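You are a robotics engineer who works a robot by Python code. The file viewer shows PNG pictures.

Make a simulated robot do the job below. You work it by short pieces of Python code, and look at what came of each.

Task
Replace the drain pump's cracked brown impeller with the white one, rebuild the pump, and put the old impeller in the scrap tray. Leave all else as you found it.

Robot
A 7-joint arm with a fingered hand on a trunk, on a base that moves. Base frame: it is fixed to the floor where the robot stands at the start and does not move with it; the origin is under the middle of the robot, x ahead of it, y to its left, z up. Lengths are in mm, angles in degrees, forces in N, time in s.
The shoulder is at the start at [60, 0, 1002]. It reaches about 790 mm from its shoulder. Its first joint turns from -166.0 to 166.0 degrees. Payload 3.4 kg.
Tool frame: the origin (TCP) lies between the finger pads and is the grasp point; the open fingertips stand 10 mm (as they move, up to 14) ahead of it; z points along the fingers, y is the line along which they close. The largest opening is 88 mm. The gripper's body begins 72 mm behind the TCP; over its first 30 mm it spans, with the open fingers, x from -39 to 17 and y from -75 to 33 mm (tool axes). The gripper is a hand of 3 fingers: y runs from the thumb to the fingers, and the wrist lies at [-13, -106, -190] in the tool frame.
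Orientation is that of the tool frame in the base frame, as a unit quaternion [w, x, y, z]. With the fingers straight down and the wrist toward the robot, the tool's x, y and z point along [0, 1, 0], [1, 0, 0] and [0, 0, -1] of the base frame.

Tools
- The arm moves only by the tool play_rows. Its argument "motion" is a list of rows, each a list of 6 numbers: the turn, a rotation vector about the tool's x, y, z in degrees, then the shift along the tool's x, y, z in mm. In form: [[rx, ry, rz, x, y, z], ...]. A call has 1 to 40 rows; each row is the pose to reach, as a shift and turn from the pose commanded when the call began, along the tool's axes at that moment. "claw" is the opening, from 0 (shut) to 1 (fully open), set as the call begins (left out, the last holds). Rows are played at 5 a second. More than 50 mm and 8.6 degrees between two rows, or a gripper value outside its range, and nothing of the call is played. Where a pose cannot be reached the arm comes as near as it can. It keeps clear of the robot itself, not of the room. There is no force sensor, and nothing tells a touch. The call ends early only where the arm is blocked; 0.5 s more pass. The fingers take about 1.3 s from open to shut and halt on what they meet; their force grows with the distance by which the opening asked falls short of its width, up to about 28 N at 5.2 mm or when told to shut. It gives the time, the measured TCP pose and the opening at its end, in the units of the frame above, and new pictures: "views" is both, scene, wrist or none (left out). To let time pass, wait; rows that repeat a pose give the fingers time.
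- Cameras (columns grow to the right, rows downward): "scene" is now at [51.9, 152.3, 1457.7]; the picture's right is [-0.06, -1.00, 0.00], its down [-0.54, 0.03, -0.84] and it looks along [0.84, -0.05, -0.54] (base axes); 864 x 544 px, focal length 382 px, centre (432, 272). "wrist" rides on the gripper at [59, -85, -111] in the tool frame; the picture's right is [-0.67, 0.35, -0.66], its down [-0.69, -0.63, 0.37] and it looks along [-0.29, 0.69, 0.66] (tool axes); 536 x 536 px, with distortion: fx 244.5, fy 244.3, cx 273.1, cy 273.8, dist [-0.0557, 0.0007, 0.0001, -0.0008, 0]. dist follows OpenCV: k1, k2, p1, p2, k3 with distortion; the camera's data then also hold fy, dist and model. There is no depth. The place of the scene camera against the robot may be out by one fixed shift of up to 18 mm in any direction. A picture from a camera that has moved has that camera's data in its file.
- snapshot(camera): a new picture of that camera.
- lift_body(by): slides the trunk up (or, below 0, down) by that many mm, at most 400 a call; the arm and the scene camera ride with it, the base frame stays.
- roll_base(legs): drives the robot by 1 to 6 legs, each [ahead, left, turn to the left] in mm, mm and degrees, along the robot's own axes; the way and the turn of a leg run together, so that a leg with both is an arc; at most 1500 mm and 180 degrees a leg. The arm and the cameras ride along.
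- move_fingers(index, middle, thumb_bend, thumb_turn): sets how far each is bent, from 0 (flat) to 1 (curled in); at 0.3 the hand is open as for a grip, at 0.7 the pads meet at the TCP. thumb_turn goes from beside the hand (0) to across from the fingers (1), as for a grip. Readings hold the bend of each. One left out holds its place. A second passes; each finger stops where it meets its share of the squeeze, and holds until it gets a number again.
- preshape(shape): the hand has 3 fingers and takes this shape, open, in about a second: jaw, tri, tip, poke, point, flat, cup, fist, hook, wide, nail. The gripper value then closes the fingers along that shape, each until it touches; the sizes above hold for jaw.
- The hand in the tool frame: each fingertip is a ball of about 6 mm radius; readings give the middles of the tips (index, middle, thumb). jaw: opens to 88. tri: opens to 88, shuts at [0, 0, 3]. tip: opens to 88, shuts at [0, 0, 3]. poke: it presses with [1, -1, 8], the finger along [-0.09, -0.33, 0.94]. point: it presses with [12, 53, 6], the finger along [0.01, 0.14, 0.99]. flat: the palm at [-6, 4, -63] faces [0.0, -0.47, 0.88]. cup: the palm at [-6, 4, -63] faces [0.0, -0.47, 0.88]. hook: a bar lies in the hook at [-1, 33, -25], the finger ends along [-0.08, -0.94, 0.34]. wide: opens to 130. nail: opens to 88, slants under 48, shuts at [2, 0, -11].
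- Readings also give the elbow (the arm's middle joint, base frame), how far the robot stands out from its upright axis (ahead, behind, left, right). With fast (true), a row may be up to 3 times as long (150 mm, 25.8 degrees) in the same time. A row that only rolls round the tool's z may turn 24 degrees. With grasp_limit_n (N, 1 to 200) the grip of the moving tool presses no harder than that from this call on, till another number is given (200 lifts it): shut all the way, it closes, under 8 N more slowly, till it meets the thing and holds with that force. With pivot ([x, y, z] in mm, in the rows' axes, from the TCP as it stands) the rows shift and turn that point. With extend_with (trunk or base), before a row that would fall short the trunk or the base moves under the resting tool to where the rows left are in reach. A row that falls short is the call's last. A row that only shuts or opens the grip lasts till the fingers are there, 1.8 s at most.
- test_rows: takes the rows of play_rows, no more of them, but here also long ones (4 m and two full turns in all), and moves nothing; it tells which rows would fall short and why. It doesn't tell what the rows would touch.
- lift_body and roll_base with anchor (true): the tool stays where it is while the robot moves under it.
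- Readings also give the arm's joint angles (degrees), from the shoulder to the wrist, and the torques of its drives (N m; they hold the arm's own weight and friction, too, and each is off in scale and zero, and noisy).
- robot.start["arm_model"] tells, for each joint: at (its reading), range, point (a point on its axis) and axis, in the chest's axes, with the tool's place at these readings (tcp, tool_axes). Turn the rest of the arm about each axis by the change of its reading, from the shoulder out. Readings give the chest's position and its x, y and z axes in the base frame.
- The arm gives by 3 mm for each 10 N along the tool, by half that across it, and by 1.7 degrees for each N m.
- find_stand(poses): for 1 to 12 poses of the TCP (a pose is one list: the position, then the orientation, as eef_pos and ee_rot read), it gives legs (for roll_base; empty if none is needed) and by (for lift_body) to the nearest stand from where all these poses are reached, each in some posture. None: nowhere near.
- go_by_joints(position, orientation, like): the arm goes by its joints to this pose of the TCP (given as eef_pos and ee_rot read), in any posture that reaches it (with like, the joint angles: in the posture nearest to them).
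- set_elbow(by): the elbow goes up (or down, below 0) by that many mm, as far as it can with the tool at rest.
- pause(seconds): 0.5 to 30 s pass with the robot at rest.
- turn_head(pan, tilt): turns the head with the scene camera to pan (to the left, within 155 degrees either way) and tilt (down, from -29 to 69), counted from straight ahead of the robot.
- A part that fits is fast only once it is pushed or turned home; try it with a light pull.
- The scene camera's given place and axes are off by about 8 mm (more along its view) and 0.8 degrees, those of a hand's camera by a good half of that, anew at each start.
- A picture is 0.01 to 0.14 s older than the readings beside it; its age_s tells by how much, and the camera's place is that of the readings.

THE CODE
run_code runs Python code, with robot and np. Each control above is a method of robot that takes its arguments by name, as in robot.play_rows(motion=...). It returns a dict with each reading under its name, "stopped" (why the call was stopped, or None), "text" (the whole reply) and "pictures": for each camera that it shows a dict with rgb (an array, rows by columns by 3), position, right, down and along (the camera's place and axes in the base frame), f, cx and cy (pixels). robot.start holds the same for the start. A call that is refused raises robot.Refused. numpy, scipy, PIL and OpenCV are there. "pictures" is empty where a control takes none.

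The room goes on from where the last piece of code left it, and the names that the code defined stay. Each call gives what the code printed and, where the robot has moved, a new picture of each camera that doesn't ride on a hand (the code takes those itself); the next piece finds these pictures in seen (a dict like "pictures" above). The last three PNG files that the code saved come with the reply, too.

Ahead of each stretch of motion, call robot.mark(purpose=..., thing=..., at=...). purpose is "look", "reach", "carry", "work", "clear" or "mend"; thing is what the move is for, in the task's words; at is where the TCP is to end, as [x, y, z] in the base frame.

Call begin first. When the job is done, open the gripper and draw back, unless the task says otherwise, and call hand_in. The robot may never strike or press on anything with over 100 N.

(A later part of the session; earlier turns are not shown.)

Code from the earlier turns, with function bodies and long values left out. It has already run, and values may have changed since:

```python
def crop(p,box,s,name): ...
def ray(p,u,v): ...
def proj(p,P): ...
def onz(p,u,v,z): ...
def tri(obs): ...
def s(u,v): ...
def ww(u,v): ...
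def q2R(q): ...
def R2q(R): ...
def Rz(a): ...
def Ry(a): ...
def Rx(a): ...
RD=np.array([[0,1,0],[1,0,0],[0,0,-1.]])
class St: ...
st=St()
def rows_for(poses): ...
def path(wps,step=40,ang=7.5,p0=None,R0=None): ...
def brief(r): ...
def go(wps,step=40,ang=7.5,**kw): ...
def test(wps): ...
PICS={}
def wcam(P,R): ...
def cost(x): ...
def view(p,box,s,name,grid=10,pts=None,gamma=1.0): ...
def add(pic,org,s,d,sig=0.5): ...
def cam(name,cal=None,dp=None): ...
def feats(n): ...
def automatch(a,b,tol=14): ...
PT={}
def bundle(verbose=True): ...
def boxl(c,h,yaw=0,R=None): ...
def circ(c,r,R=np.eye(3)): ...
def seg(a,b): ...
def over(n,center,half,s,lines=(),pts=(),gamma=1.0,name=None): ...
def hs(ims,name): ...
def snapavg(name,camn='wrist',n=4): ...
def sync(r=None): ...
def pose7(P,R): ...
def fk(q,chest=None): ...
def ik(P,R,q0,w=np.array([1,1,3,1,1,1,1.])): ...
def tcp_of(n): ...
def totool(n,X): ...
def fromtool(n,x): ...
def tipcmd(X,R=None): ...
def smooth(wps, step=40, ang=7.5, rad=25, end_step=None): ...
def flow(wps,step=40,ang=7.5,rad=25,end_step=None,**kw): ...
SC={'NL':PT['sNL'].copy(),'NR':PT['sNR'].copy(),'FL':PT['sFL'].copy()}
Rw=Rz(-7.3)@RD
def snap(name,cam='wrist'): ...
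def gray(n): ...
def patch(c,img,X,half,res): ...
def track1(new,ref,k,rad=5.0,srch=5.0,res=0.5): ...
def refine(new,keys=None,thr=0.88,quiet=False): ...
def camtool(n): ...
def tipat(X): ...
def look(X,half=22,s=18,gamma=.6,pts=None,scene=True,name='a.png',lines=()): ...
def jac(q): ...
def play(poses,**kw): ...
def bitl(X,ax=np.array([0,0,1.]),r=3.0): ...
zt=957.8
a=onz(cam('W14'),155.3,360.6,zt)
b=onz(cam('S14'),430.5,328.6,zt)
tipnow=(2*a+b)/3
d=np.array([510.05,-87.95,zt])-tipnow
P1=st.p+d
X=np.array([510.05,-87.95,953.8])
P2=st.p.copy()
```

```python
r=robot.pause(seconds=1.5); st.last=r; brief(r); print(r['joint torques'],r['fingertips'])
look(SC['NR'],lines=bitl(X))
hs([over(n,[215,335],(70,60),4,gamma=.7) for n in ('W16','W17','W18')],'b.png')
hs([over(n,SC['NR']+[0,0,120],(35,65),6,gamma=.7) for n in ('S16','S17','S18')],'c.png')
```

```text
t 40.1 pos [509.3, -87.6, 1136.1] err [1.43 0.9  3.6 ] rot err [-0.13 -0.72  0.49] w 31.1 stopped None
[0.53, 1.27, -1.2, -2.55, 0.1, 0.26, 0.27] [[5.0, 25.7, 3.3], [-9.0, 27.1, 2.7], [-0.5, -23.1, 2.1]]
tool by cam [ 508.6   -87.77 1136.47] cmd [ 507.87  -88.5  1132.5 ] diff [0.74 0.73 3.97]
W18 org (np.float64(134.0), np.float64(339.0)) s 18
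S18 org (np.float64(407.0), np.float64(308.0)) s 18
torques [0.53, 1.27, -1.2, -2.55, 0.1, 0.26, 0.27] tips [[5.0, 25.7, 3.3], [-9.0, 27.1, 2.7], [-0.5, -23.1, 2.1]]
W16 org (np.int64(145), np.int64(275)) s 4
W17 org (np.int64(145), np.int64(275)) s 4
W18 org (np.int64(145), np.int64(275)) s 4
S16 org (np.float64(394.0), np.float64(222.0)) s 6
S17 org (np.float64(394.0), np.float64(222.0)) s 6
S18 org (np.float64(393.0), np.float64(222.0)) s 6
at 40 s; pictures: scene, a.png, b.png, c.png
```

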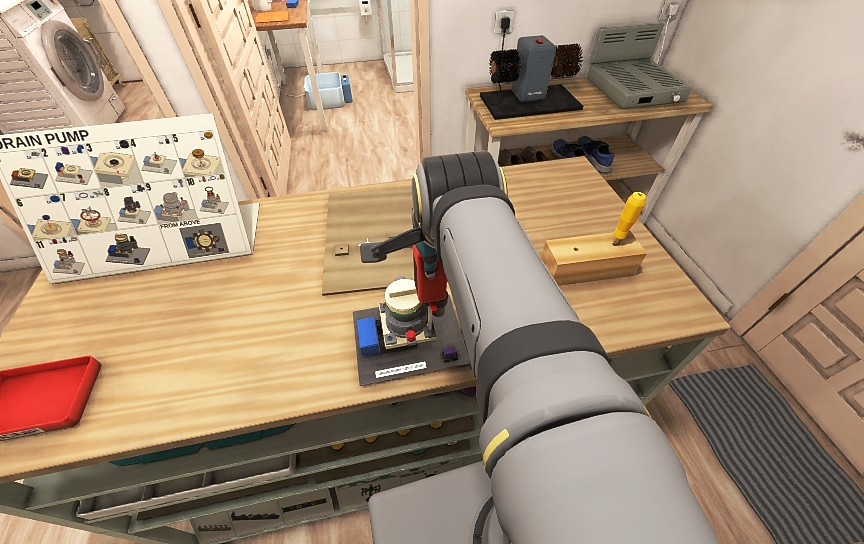

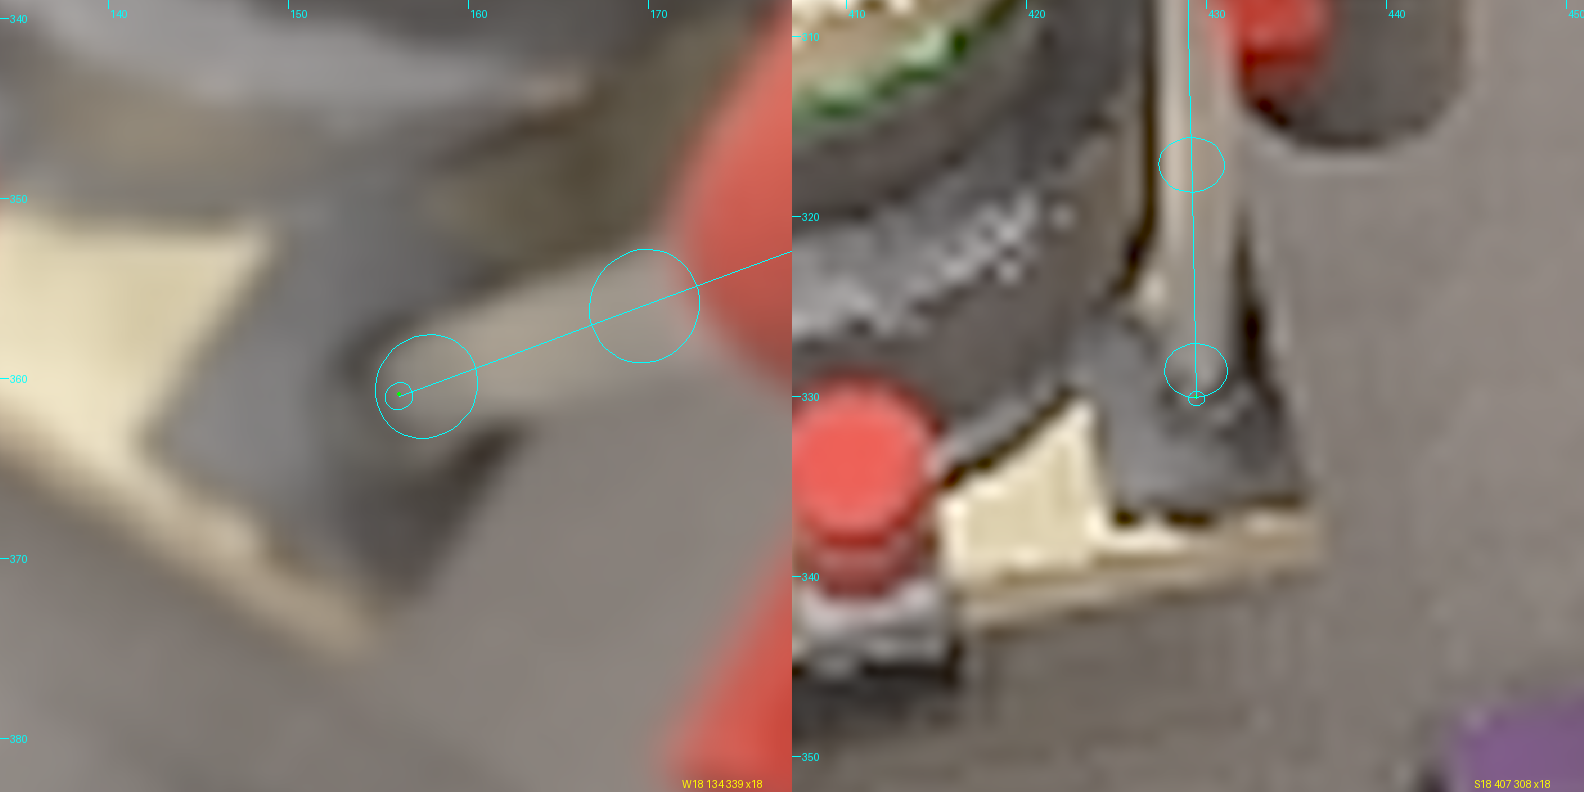

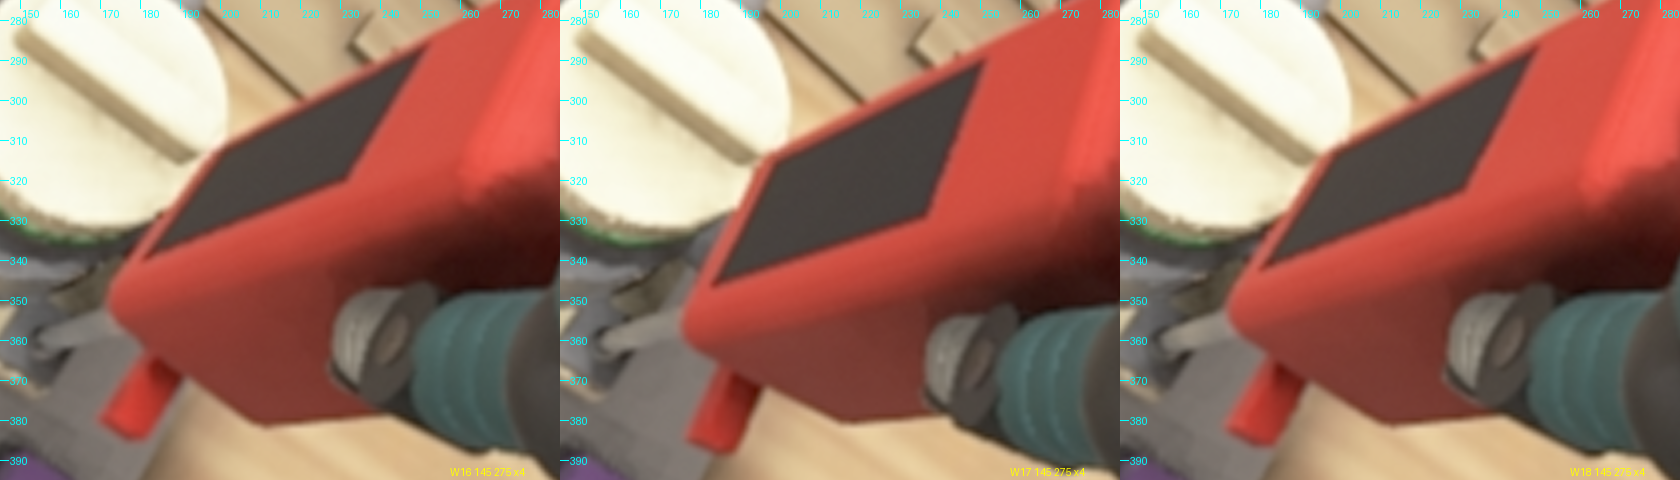

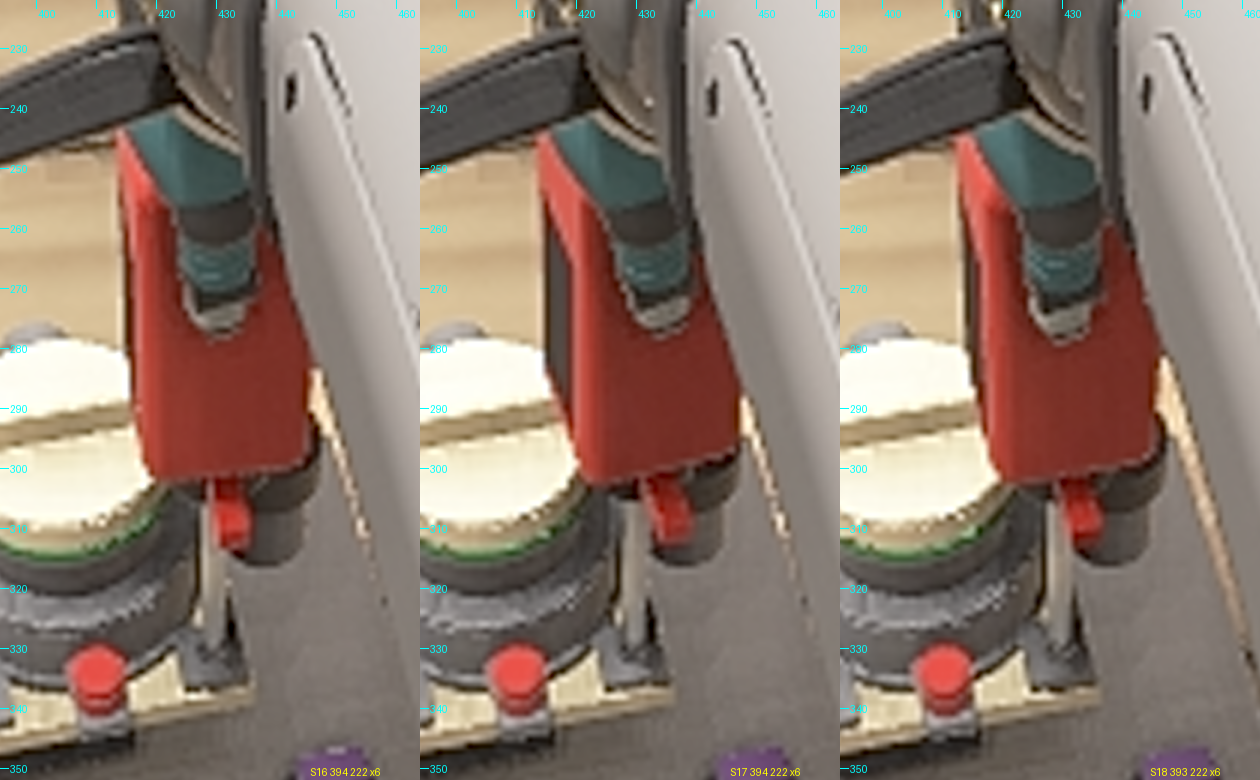

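```python
DH=np.array([617.0,-428.5,953.5]); print(PT['dhole'],PT['dtop'],PT['kNL'],PT['kFL'])
OFF=np.array([2.2,0.5,-185.0])
robot.mark(purpose='carry',thing='powered screwdriver back to its block, to set its direction slide',at=list(tipat(DH+[0,0,6])))
r=flow([(st.p+[0,0,50],Rw),(tipat([495,-140,1005]),Rw),(tipat([590,-350,1005]),Rw),(tipat(DH+[0,0,40]),Rw),(tipat(DH+[0,0,6]),Rw)],end_step=6)
look(DH,lines=bitl(DH+[0,0,6])+circ(DH,4.5),gamma=1)
```

```text
[ 617.67 -429.17  952.73] [ 616.81 -427.61 1109.06] [ 588.66 -373.48  953.35] [ 657.33 -381.28  953.26]
t 43.6 pos [617.7, -430.5, 1146.2] err [ 2.9 -1.5  1.7] rot err [ 0.06 -0.41 -0.16] w 31.0 stopped None
   tq [-0.36, -10.7, -0.47, -5.98, 0.6, -0.51, 0.15]
tool by cam [ 615.87 -430.46 1145.56] cmd [ 614.8 -429.  1144.5] diff [ 1.07 -1.46  1.06]
W19 org (np.float64(131.0), np.float64(339.0)) s 18
S19 org (np.float64(553.0), np.float64(227.0)) s 18
torques [-0.36, -10.7, -0.47, -5.98, 0.6, -0.51, 0.15] tips [[2.6, 26.4, 3.0], [-9.6, 25.9, 2.4], [3.0, -22.3, 1.8]]
at 44 s; pictures: scene, a.png
```

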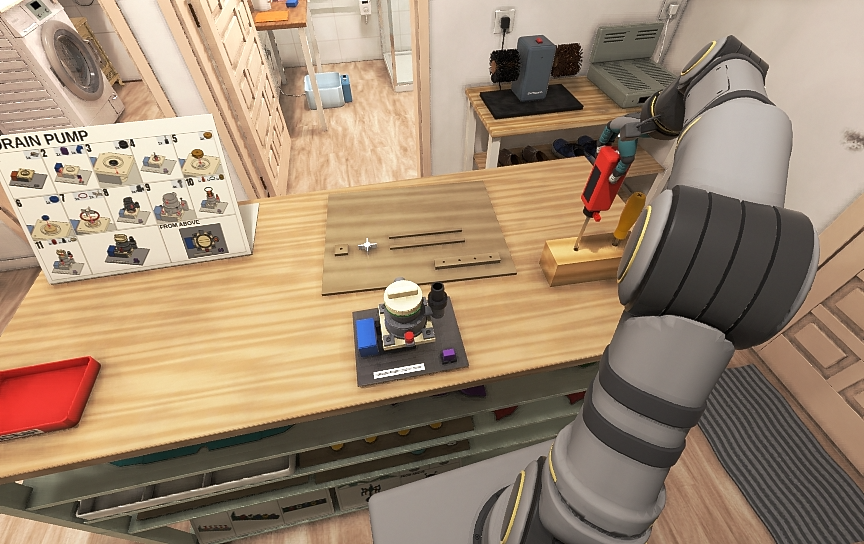

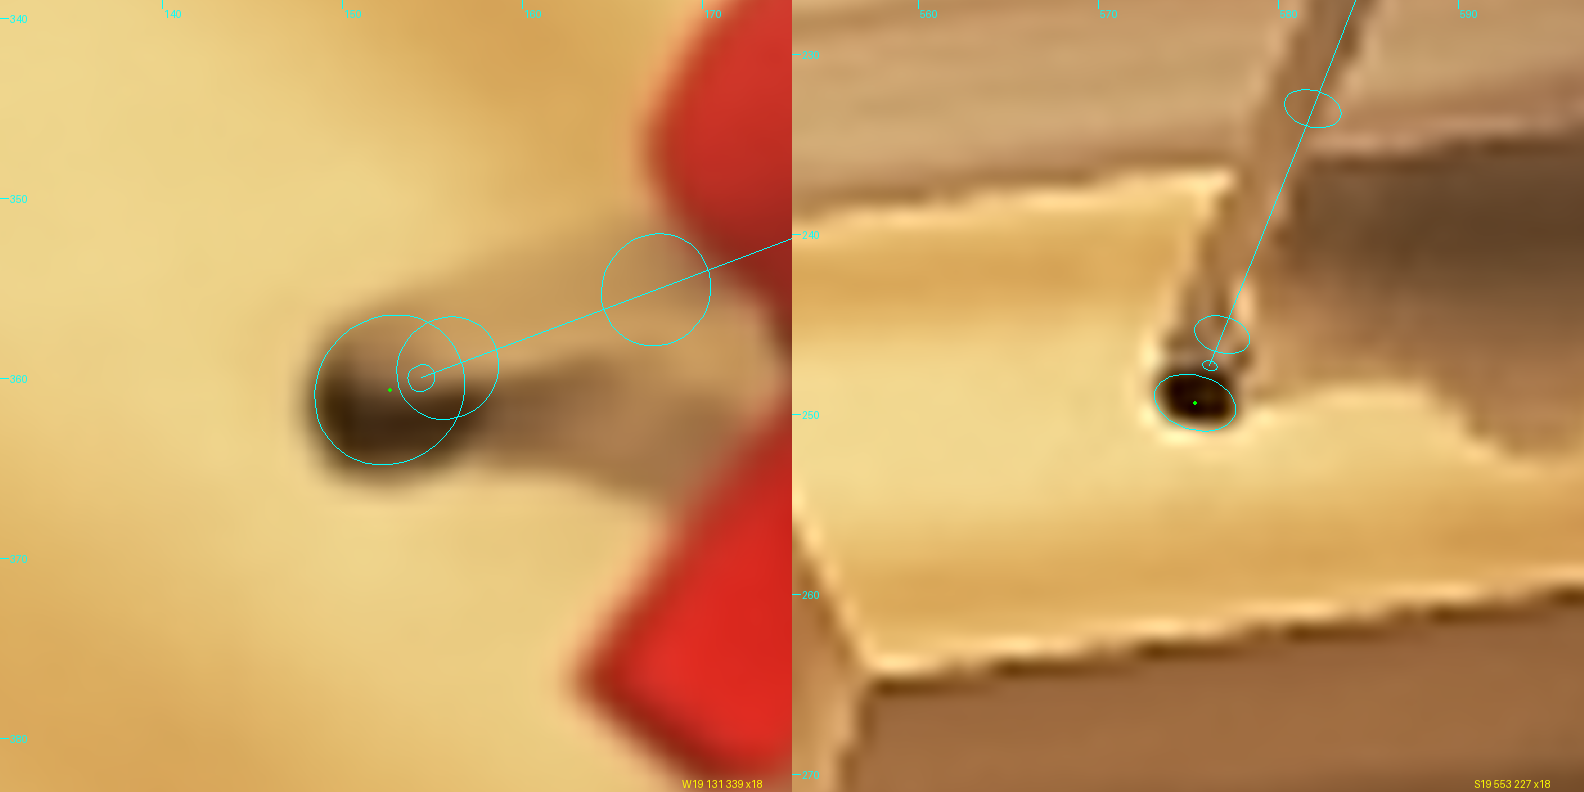

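```python
g=refine('S19'); 
PUMPK=['bFL','bFR','bNL','bNR','lNL','lFL','lFR','lNR','pFL','pNL','pNR','red','noz']
FIXK=['hole','imp','h1','h2','h3','h4','kNL','kFL','kNR','dhole']
g=refine('S19',FIXK)
hs([over(n,[410,335],(65,60),7,pts=[PT[k] for k in PUMPK+['sNL','sNR']]) for n in ('S7','S19')],'a.png')
hs([over(n,[215,335],(75,65),5) for n in ('W9','W19')],'b.png')
print(onz(cam('W19'),151.5,358.3,960.3),onz(cam('S19'),574.7,247.0,960.3))
```

```text
S19 d [ 1.06 -1.44 -0.75 -0.04  0.01  0.09] {'hole': 0.4, 'imp': 0.3, 'bFL': 0.4, 'bFR': 0.2, 'bNR': 0.4, 'lNL': 0.9, 'lFL': 0.7, 'lFR': 0.9, 'lNR': 0.9, 'pFL': 0.5, 'pNR': 1.6, 'h1': 0.1, 'h2': 0.2, 'h3': 0.1, 'h4': 0.2, 'kNL': 0.2, 'kFL': 0.2, 'dhole': 0.6, 'red': 0.6}
S19 d [ 0.24 -0.18 -0.17 -0.03 -0.    0.02] {'hole': 0.2, 'imp': 0.3, 'h1': 0.2, 'h2': 0.1, 'h3': 0.1, 'h4': 0.2, 'kNL': 0.2, 'kFL': 0.3, 'dhole': 0.5}
S7 org (np.int64(345), np.int64(275)) s 7
S19 org (np.int64(345), np.int64(275)) s 7
W9 org (np.int64(140), np.int64(270)) s 5
W19 org (np.int64(140), np.int64(270)) s 5
[ 616.92 -424.63  960.3 ] [ 617.3  -425.11  960.3 ]
at 44 s; pictures: a.png, b.png
```

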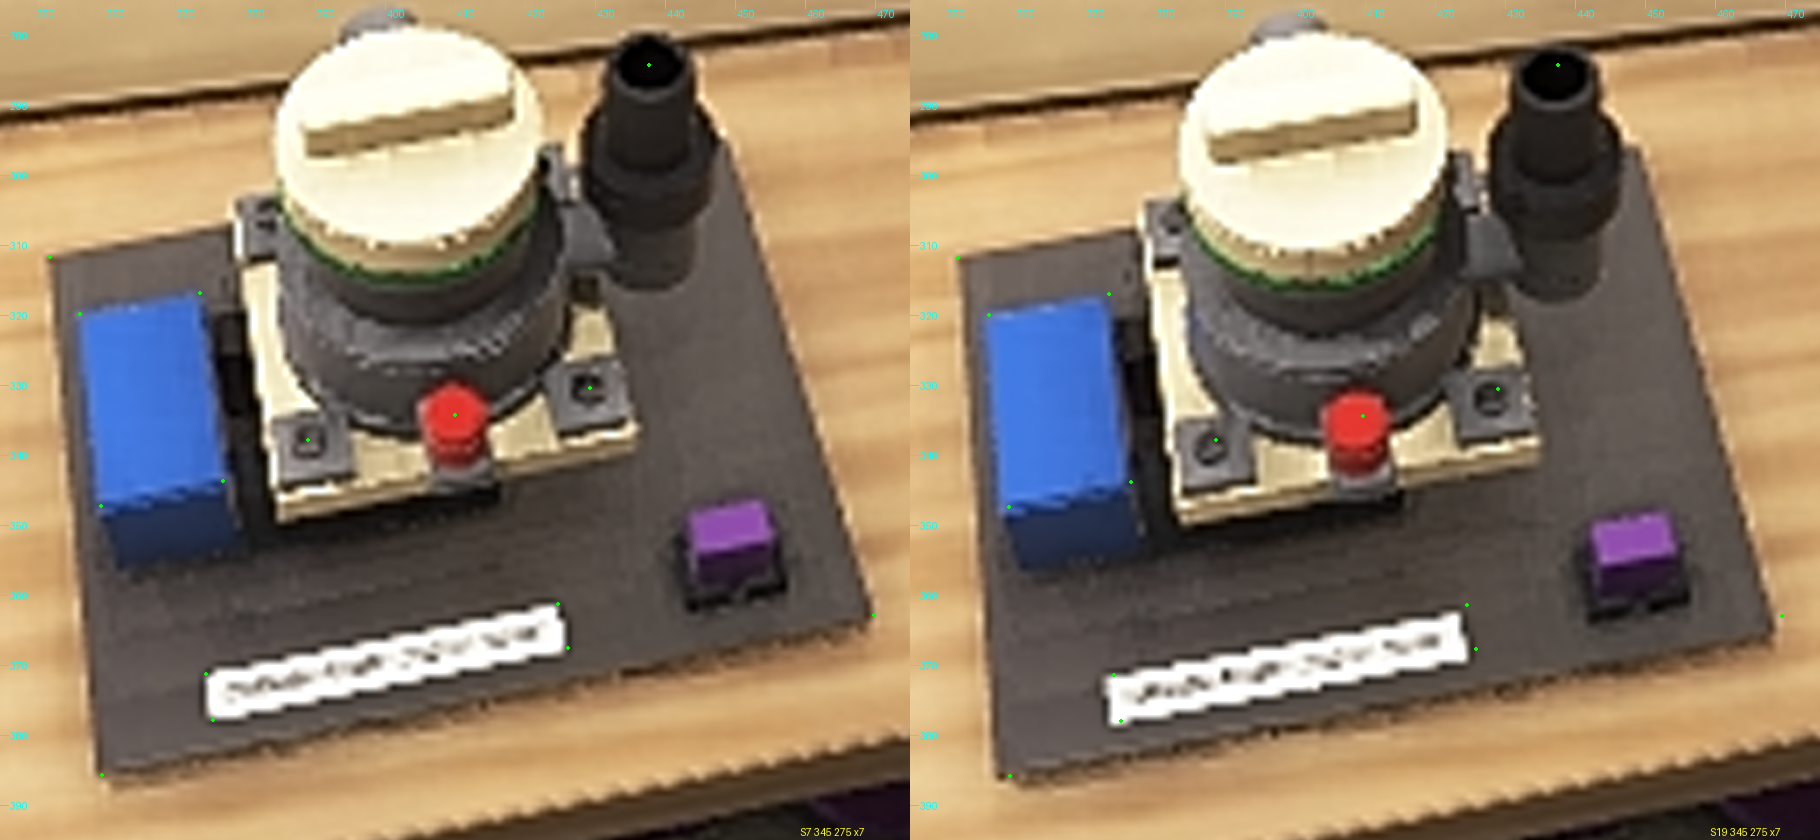

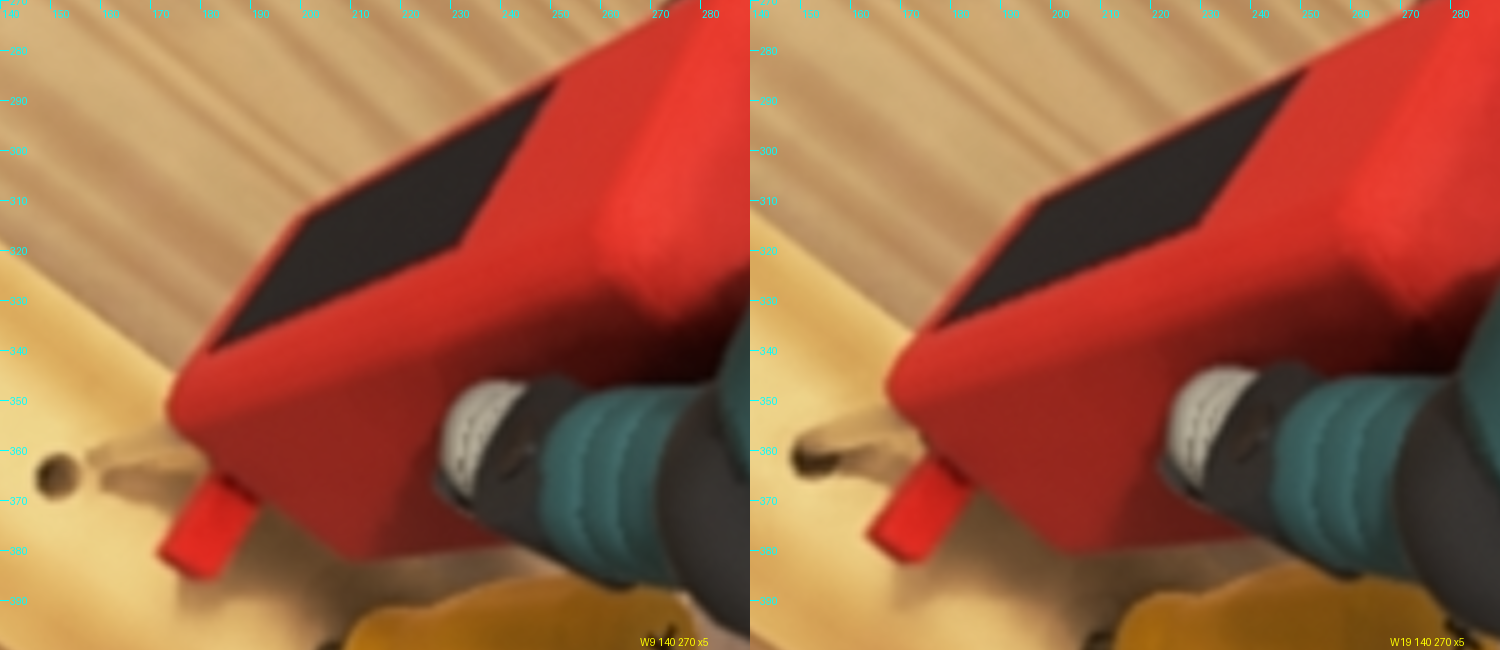

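```python
P0=st.p.copy(); P1=P0+[0,-3.6,0]; PE=np.array([616.0,-429.5,1074.])
robot.mark(purpose='carry',thing='powered screwdriver into its block',at=list(PE))
r=play([(P1-[0,0,2],Rw),(P1-[0,0,7],Rw),(P1-[0,0,14],Rw)]+path([(PE+[0,0,6],Rw,14),(PE,Rw,4)],p0=P1-[0,0,14],R0=Rw))
look(DH+[0,0,60],half=60,s=6.5,gamma=1)
```

```text
t 46.5 pos [617.6, -430.2, 1074.6] err [ 1.6 -0.7  0.6] rot err [-0.03 -0.48 -0.16] w 31.0 stopped None
   tq [-0.15, -10.53, -0.13, -5.49, 0.63, -0.29, 0.09]
tool by cam [ 617.13 -429.78 1073.68] cmd [ 616.  -429.5 1074. ] diff [ 1.13 -0.28 -0.32]
W20 org (np.float64(149.0), np.float64(281.0)) s 6.5
S20 org (np.float64(524.0), np.float64(168.0)) s 6.5
torques [-0.15, -10.53, -0.13, -5.49, 0.63, -0.29, 0.09] tips [[2.6, 26.4, 3.0], [-10.0, 26.2, 2.9], [3.0, -22.3, 1.8]]
at 47 s; pictures: scene, a.png
```

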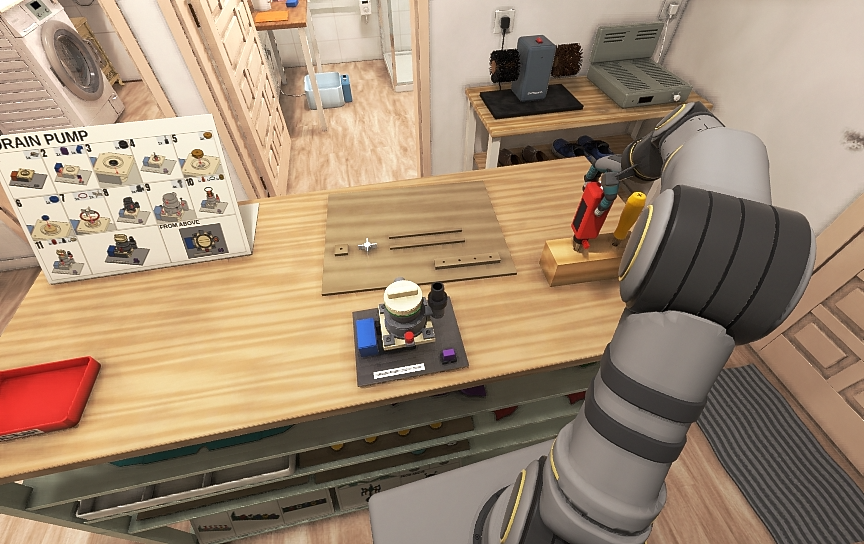

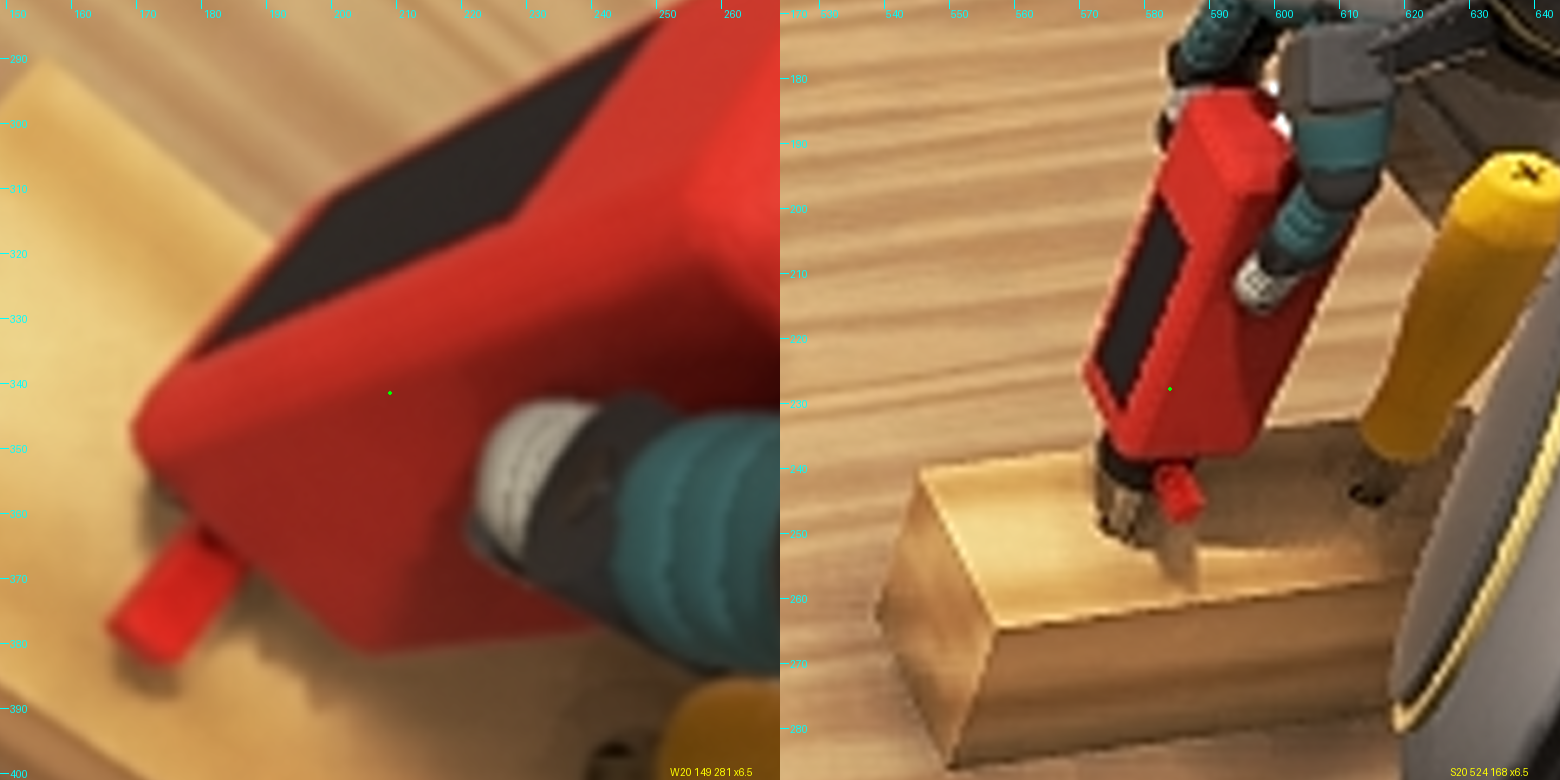

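```python
FM=np.array([-2,49.3,2.8])
def RP(yaw,pitch): return Rz(yaw)@Ry(-pitch)@RD
def fpose(F,R): return (np.array(F,float)-R@FM,R)
wps=[fpose([666,-436,1132],RP(-8,6)),fpose([572,-422,1138],RP(-10,25)),fpose([550,-416,1020],RP(-11,48)),fpose([566,-418.5,995],RP(-11,50))]
q=np.array(st.last['joint angles'])
for P,R in smooth(wps,rad=20): q,e,el=ik(P,R,q); 
print(q,e,el,fk(q)[2][5]); test(wps)
robot.mark(purpose='clear',thing='powered screwdriver',at=list(st.p))
r=play([(st.p,Rw)],claw=1.0)
robot.mark(purpose='reach',thing="driver's direction slide",at=list(wps[-1][0]))
r=flow(wps,rad=20); print(r['joint angles'])
TAB=np.array([586.5,-422.5,995])
look(TAB,half=60,s=6.5,gamma=1)
```

```text
[  58.46   35.37   -2.6   131.    129.24   79.43 -168.5 ] 0.0003409226963939258 [ 275.93 -285.22 1293.63] [ 321.18 -381.68  999.92]
every row is in reach
fingertips at the last pose, as now bent (base frame): [[555.0, -410.0, 978.0], [552.0, -424.0, 978.0], [524.0, -405.0, 941.0]]
t 51.7 pos [618.3, -429.5, 1075.3] err [2.3 0.  1.3] rot err [-0.11 -0.4  -0.16] w 80.7 stopped None
   tq [-0.1, -8.89, -0.15, -4.83, 0.38, -0.21, 0.09]
t 54.7 pos [534.3, -410.4, 959.9] err [ 1.13 -0.32  0.87] rot err [-0.04 -0.29 -0.11] w 80.7 stopped None
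   tq [-0.31, -8.07, 0.14, -2.08, 0.22, 0.66, 0.13]
[62.0, 35.8, 1.3, 130.5, 128.7, 78.1, -169.9]
W21 too few []
tool by cam [ 535.21 -410.18  960.23] cmd [ 533.17 -410.08  959.03] diff [ 2.04 -0.1   1.19]
W21 org (np.float64(217.0), np.float64(213.0)) s 6.5
S21 org (np.float64(526.0), np.float64(186.0)) s 6.5
torques [-0.31, -8.07, 0.14, -2.08, 0.22, 0.66, 0.13] tips [[5.3, 50.4, 2.4], [-8.6, 49.9, 2.8], [-0.5, -50.6, 1.6]]
at 58 s; pictures: scene, a.png
```

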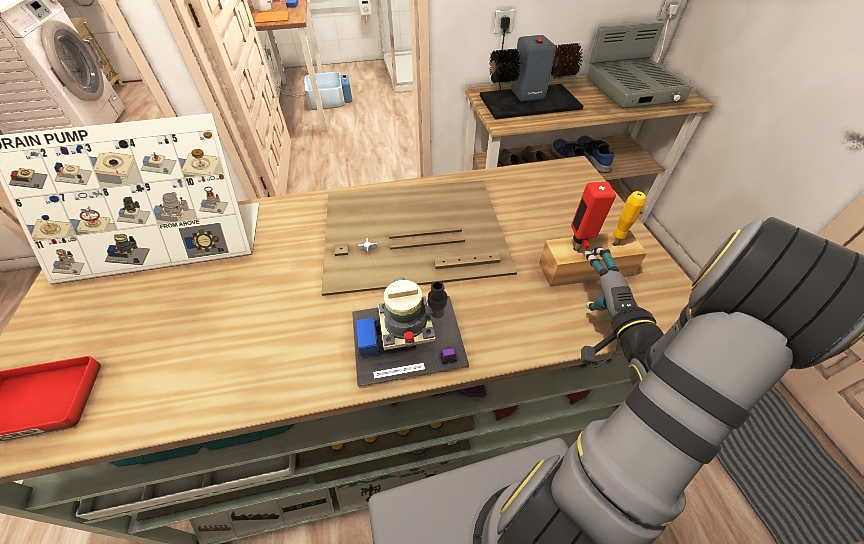

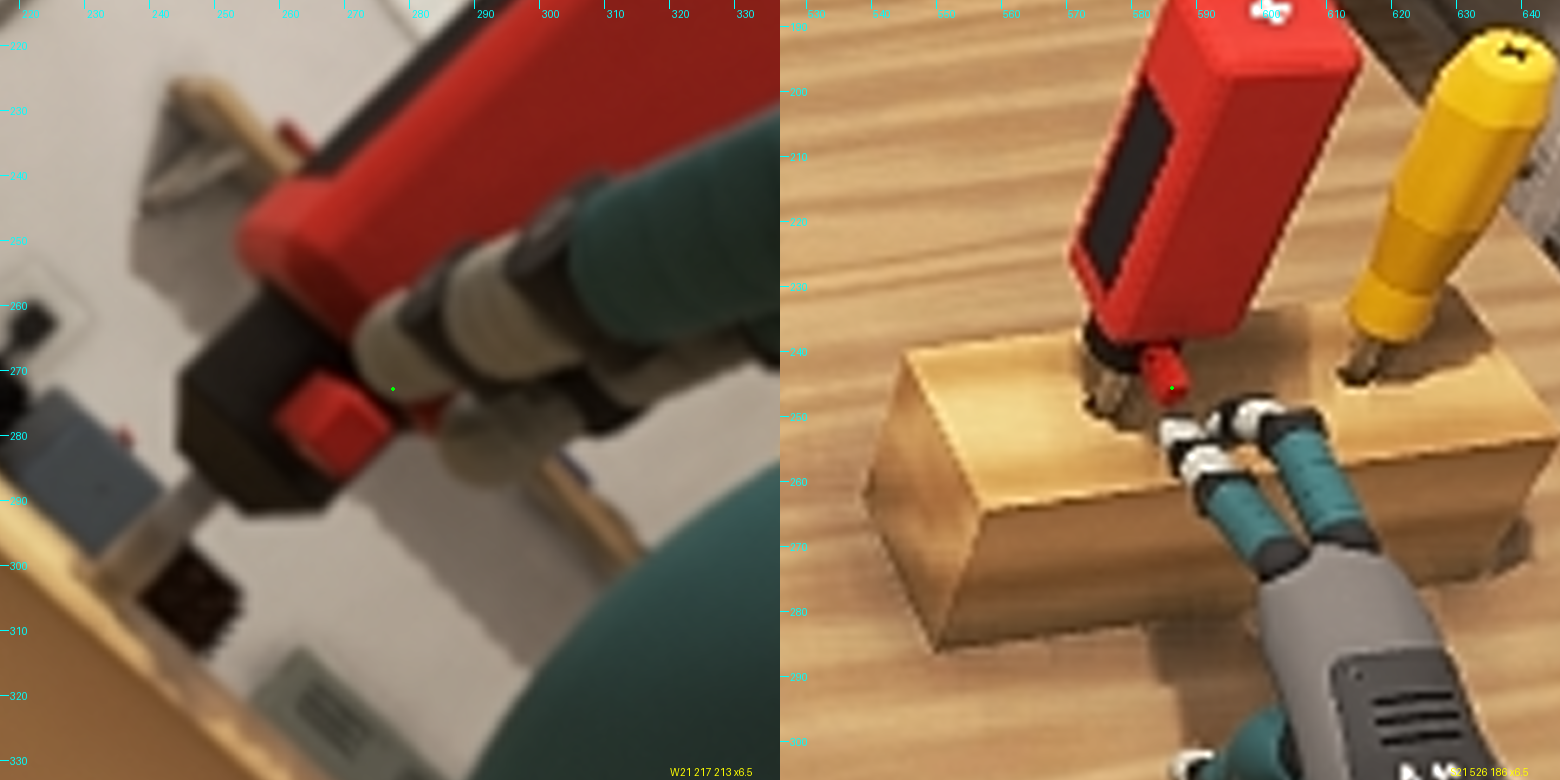

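```python
X,e=tri([(cam('W21'),270.6,279.8),(cam('S21'),586.2,246.2)]); print(X,e)
print('fingers',fromtool('W21',np.array(st.last['fingertips'])))
print('body bottom corner',tri([(cam('W21'),217+262/6.5,213+255/6.5),(cam('S21'),526+330/6.5,186+342/6.5)]))
c=np.array([617,-428.5,0]); yaw=-12
L=boxl(c+[0,0,1055],(19,19,54),yaw)+boxl(c+Rz(yaw)@[-8,0,0]+[0,0,X[2]],(23,4,4),yaw)+circ(c+[0,0,983],11)
hs([over(n,X,45,8.5,L,pts=fromtool('W21',np.array(st.last['fingertips'])),gamma=.7) for n in ('W21','S21')],'a.png')
```

```text
[ 591.36 -426.14  987.96] [1.0, 1.0]
fingers [[ 568.73 -411.77  997.14]
 [ 566.04 -425.41  996.5 ]
 [ 503.69 -404.89  919.95]]
body bottom corner (array([ 606.55, -408.72,  998.23]), [3.0, 3.0])
W21 org (np.float64(227.0), np.float64(235.0)) s 8.5
S21 org (np.float64(541.0), np.float64(201.0)) s 8.5
at 58 s; pictures: a.png
```

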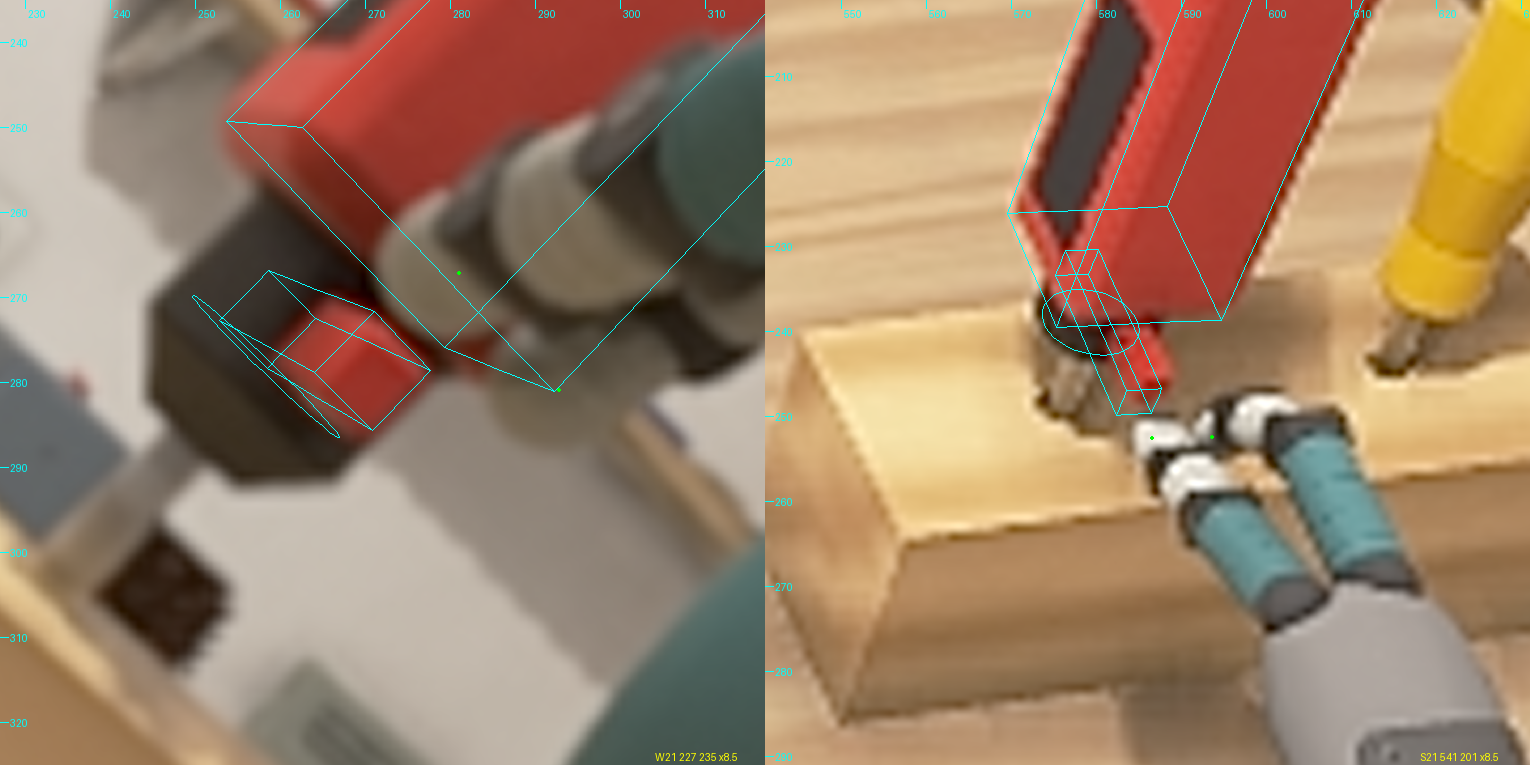

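```python
TE=np.array([590,-425.5,988.3]); u=Rz(-9.5)@[1,0,0]; bias=np.array([1.2,0,1.2]); Rp=RP(-10,50)
def Fp(d): return fpose(TE+u*(d-5.5)-bias,Rp)
robot.mark(purpose='work',thing="driver's direction slide",at=list(Fp(11)[0]))
r=play([Fp(d) for d in (-10,-4,0,3,6,9,11)])
look(TE,half=45,s=8.5,gamma=.7); print(r['joint angles'])
```

```text
t 60.5 pos [563.7, -419.4, 952.7] err [ 2.45 -0.84  1.57] rot err [-0.1  -0.43 -0.24] w 80.7 stopped None
   tq [-0.33, -7.85, 0.1, -2.66, 0.18, 0.64, 0.14]
W22 too few []
tool by cam [ 563.75 -419.14  953.22] cmd [ 561.25 -418.56  951.13] diff [ 2.5  -0.58  2.09]
W22 org (np.float64(243.0), np.float64(231.0)) s 8.5
S22 org (np.float64(541.0), np.float64(202.0)) s 8.5
torques [-0.33, -7.85, 0.1, -2.66, 0.18, 0.64, 0.14] tips [[5.3, 50.4, 2.4], [-8.6, 49.9, 2.8], [-0.5, -50.6, 1.6]]
[59.9, 39.7, 2.5, 124.2, 130.2, 75.5, -168.8]
at 64 s; pictures: scene, a.png
```

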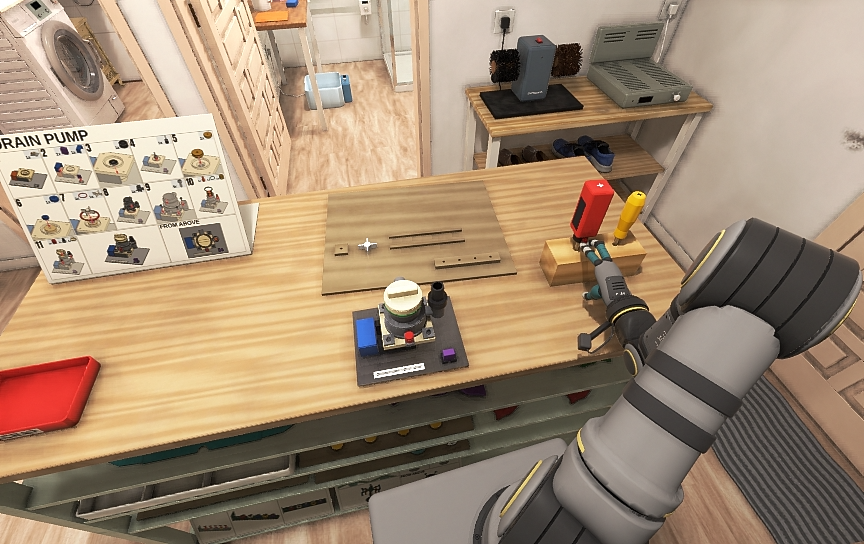

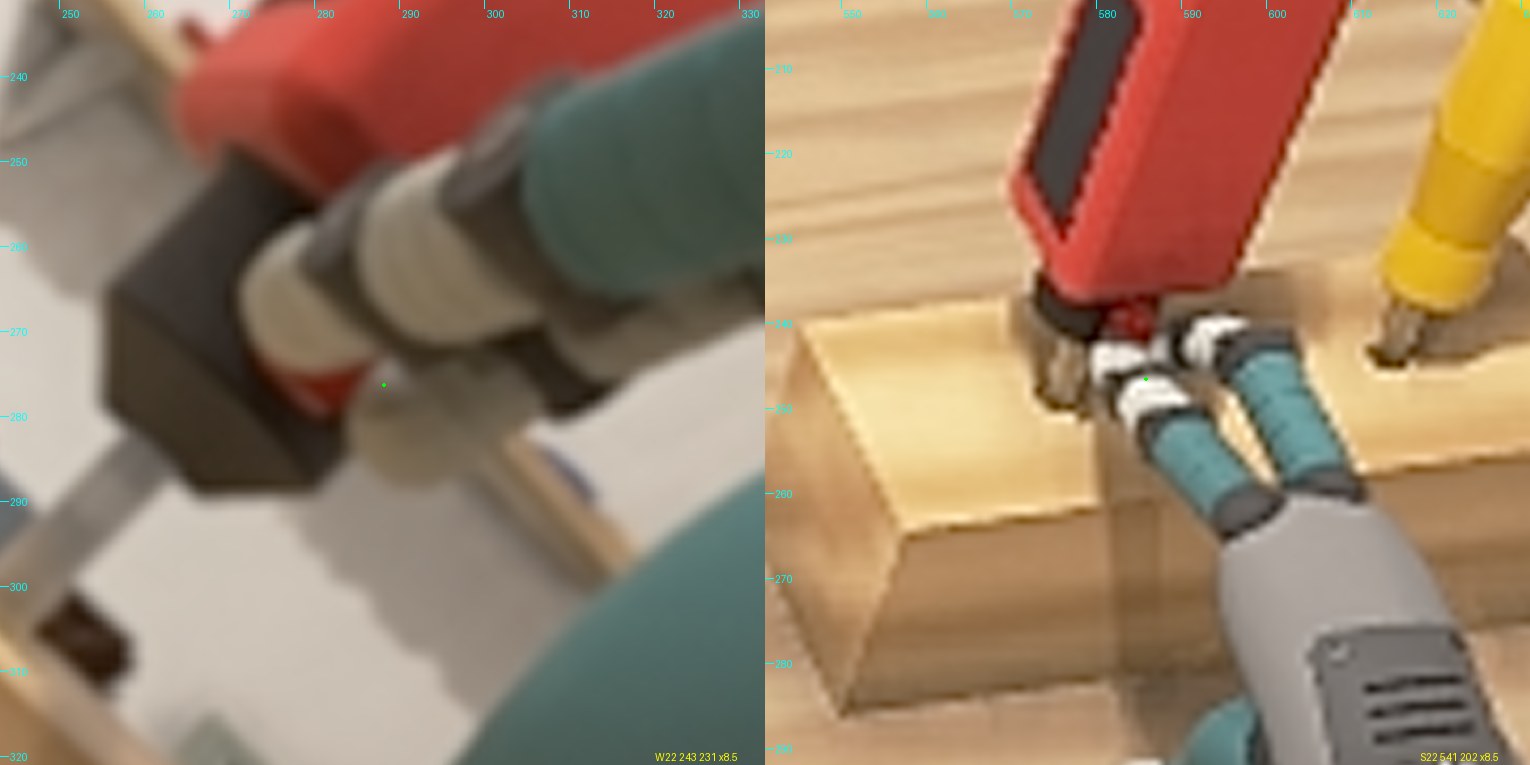

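```python
robot.mark(purpose='clear',thing="driver's direction slide",at=list(Fp(-14)[0]))
r=play([Fp(d) for d in (4,-5,-14)])
look(TE,half=45,s=8.5,gamma=.7)
hs([over(n,[265,272],(35,35),11,gamma=.6) for n in ('W21','W23')],'b.png')
```

```text
t 65.7 pos [538.9, -414.8, 951.6] err [ 2.31 -0.36  0.47] rot err [-0.25 -0.42 -0.31] w 80.7 stopped None
   tq [0.14, -8.28, -0.06, -1.92, 0.14, 0.84, 0.11]
W23 too few []
tool by cam [ 537.69 -414.02  951.73] cmd [ 536.59 -414.44  951.13] diff [1.1  0.42 0.59]
W23 org (np.float64(234.0), np.float64(226.0)) s 8.5
S23 org (np.float64(541.0), np.float64(202.0)) s 8.5
torques [0.14, -8.28, -0.06, -1.92, 0.14, 0.84, 0.11] tips [[5.3, 50.4, 2.4], [-8.6, 49.9, 2.8], [-0.5, -50.6, 1.6]]
W21 org (np.int64(230), np.int64(237)) s 11
W23 org (np.int64(230), np.int64(237)) s 11
at 69 s; pictures: scene, a.png, b.png
```

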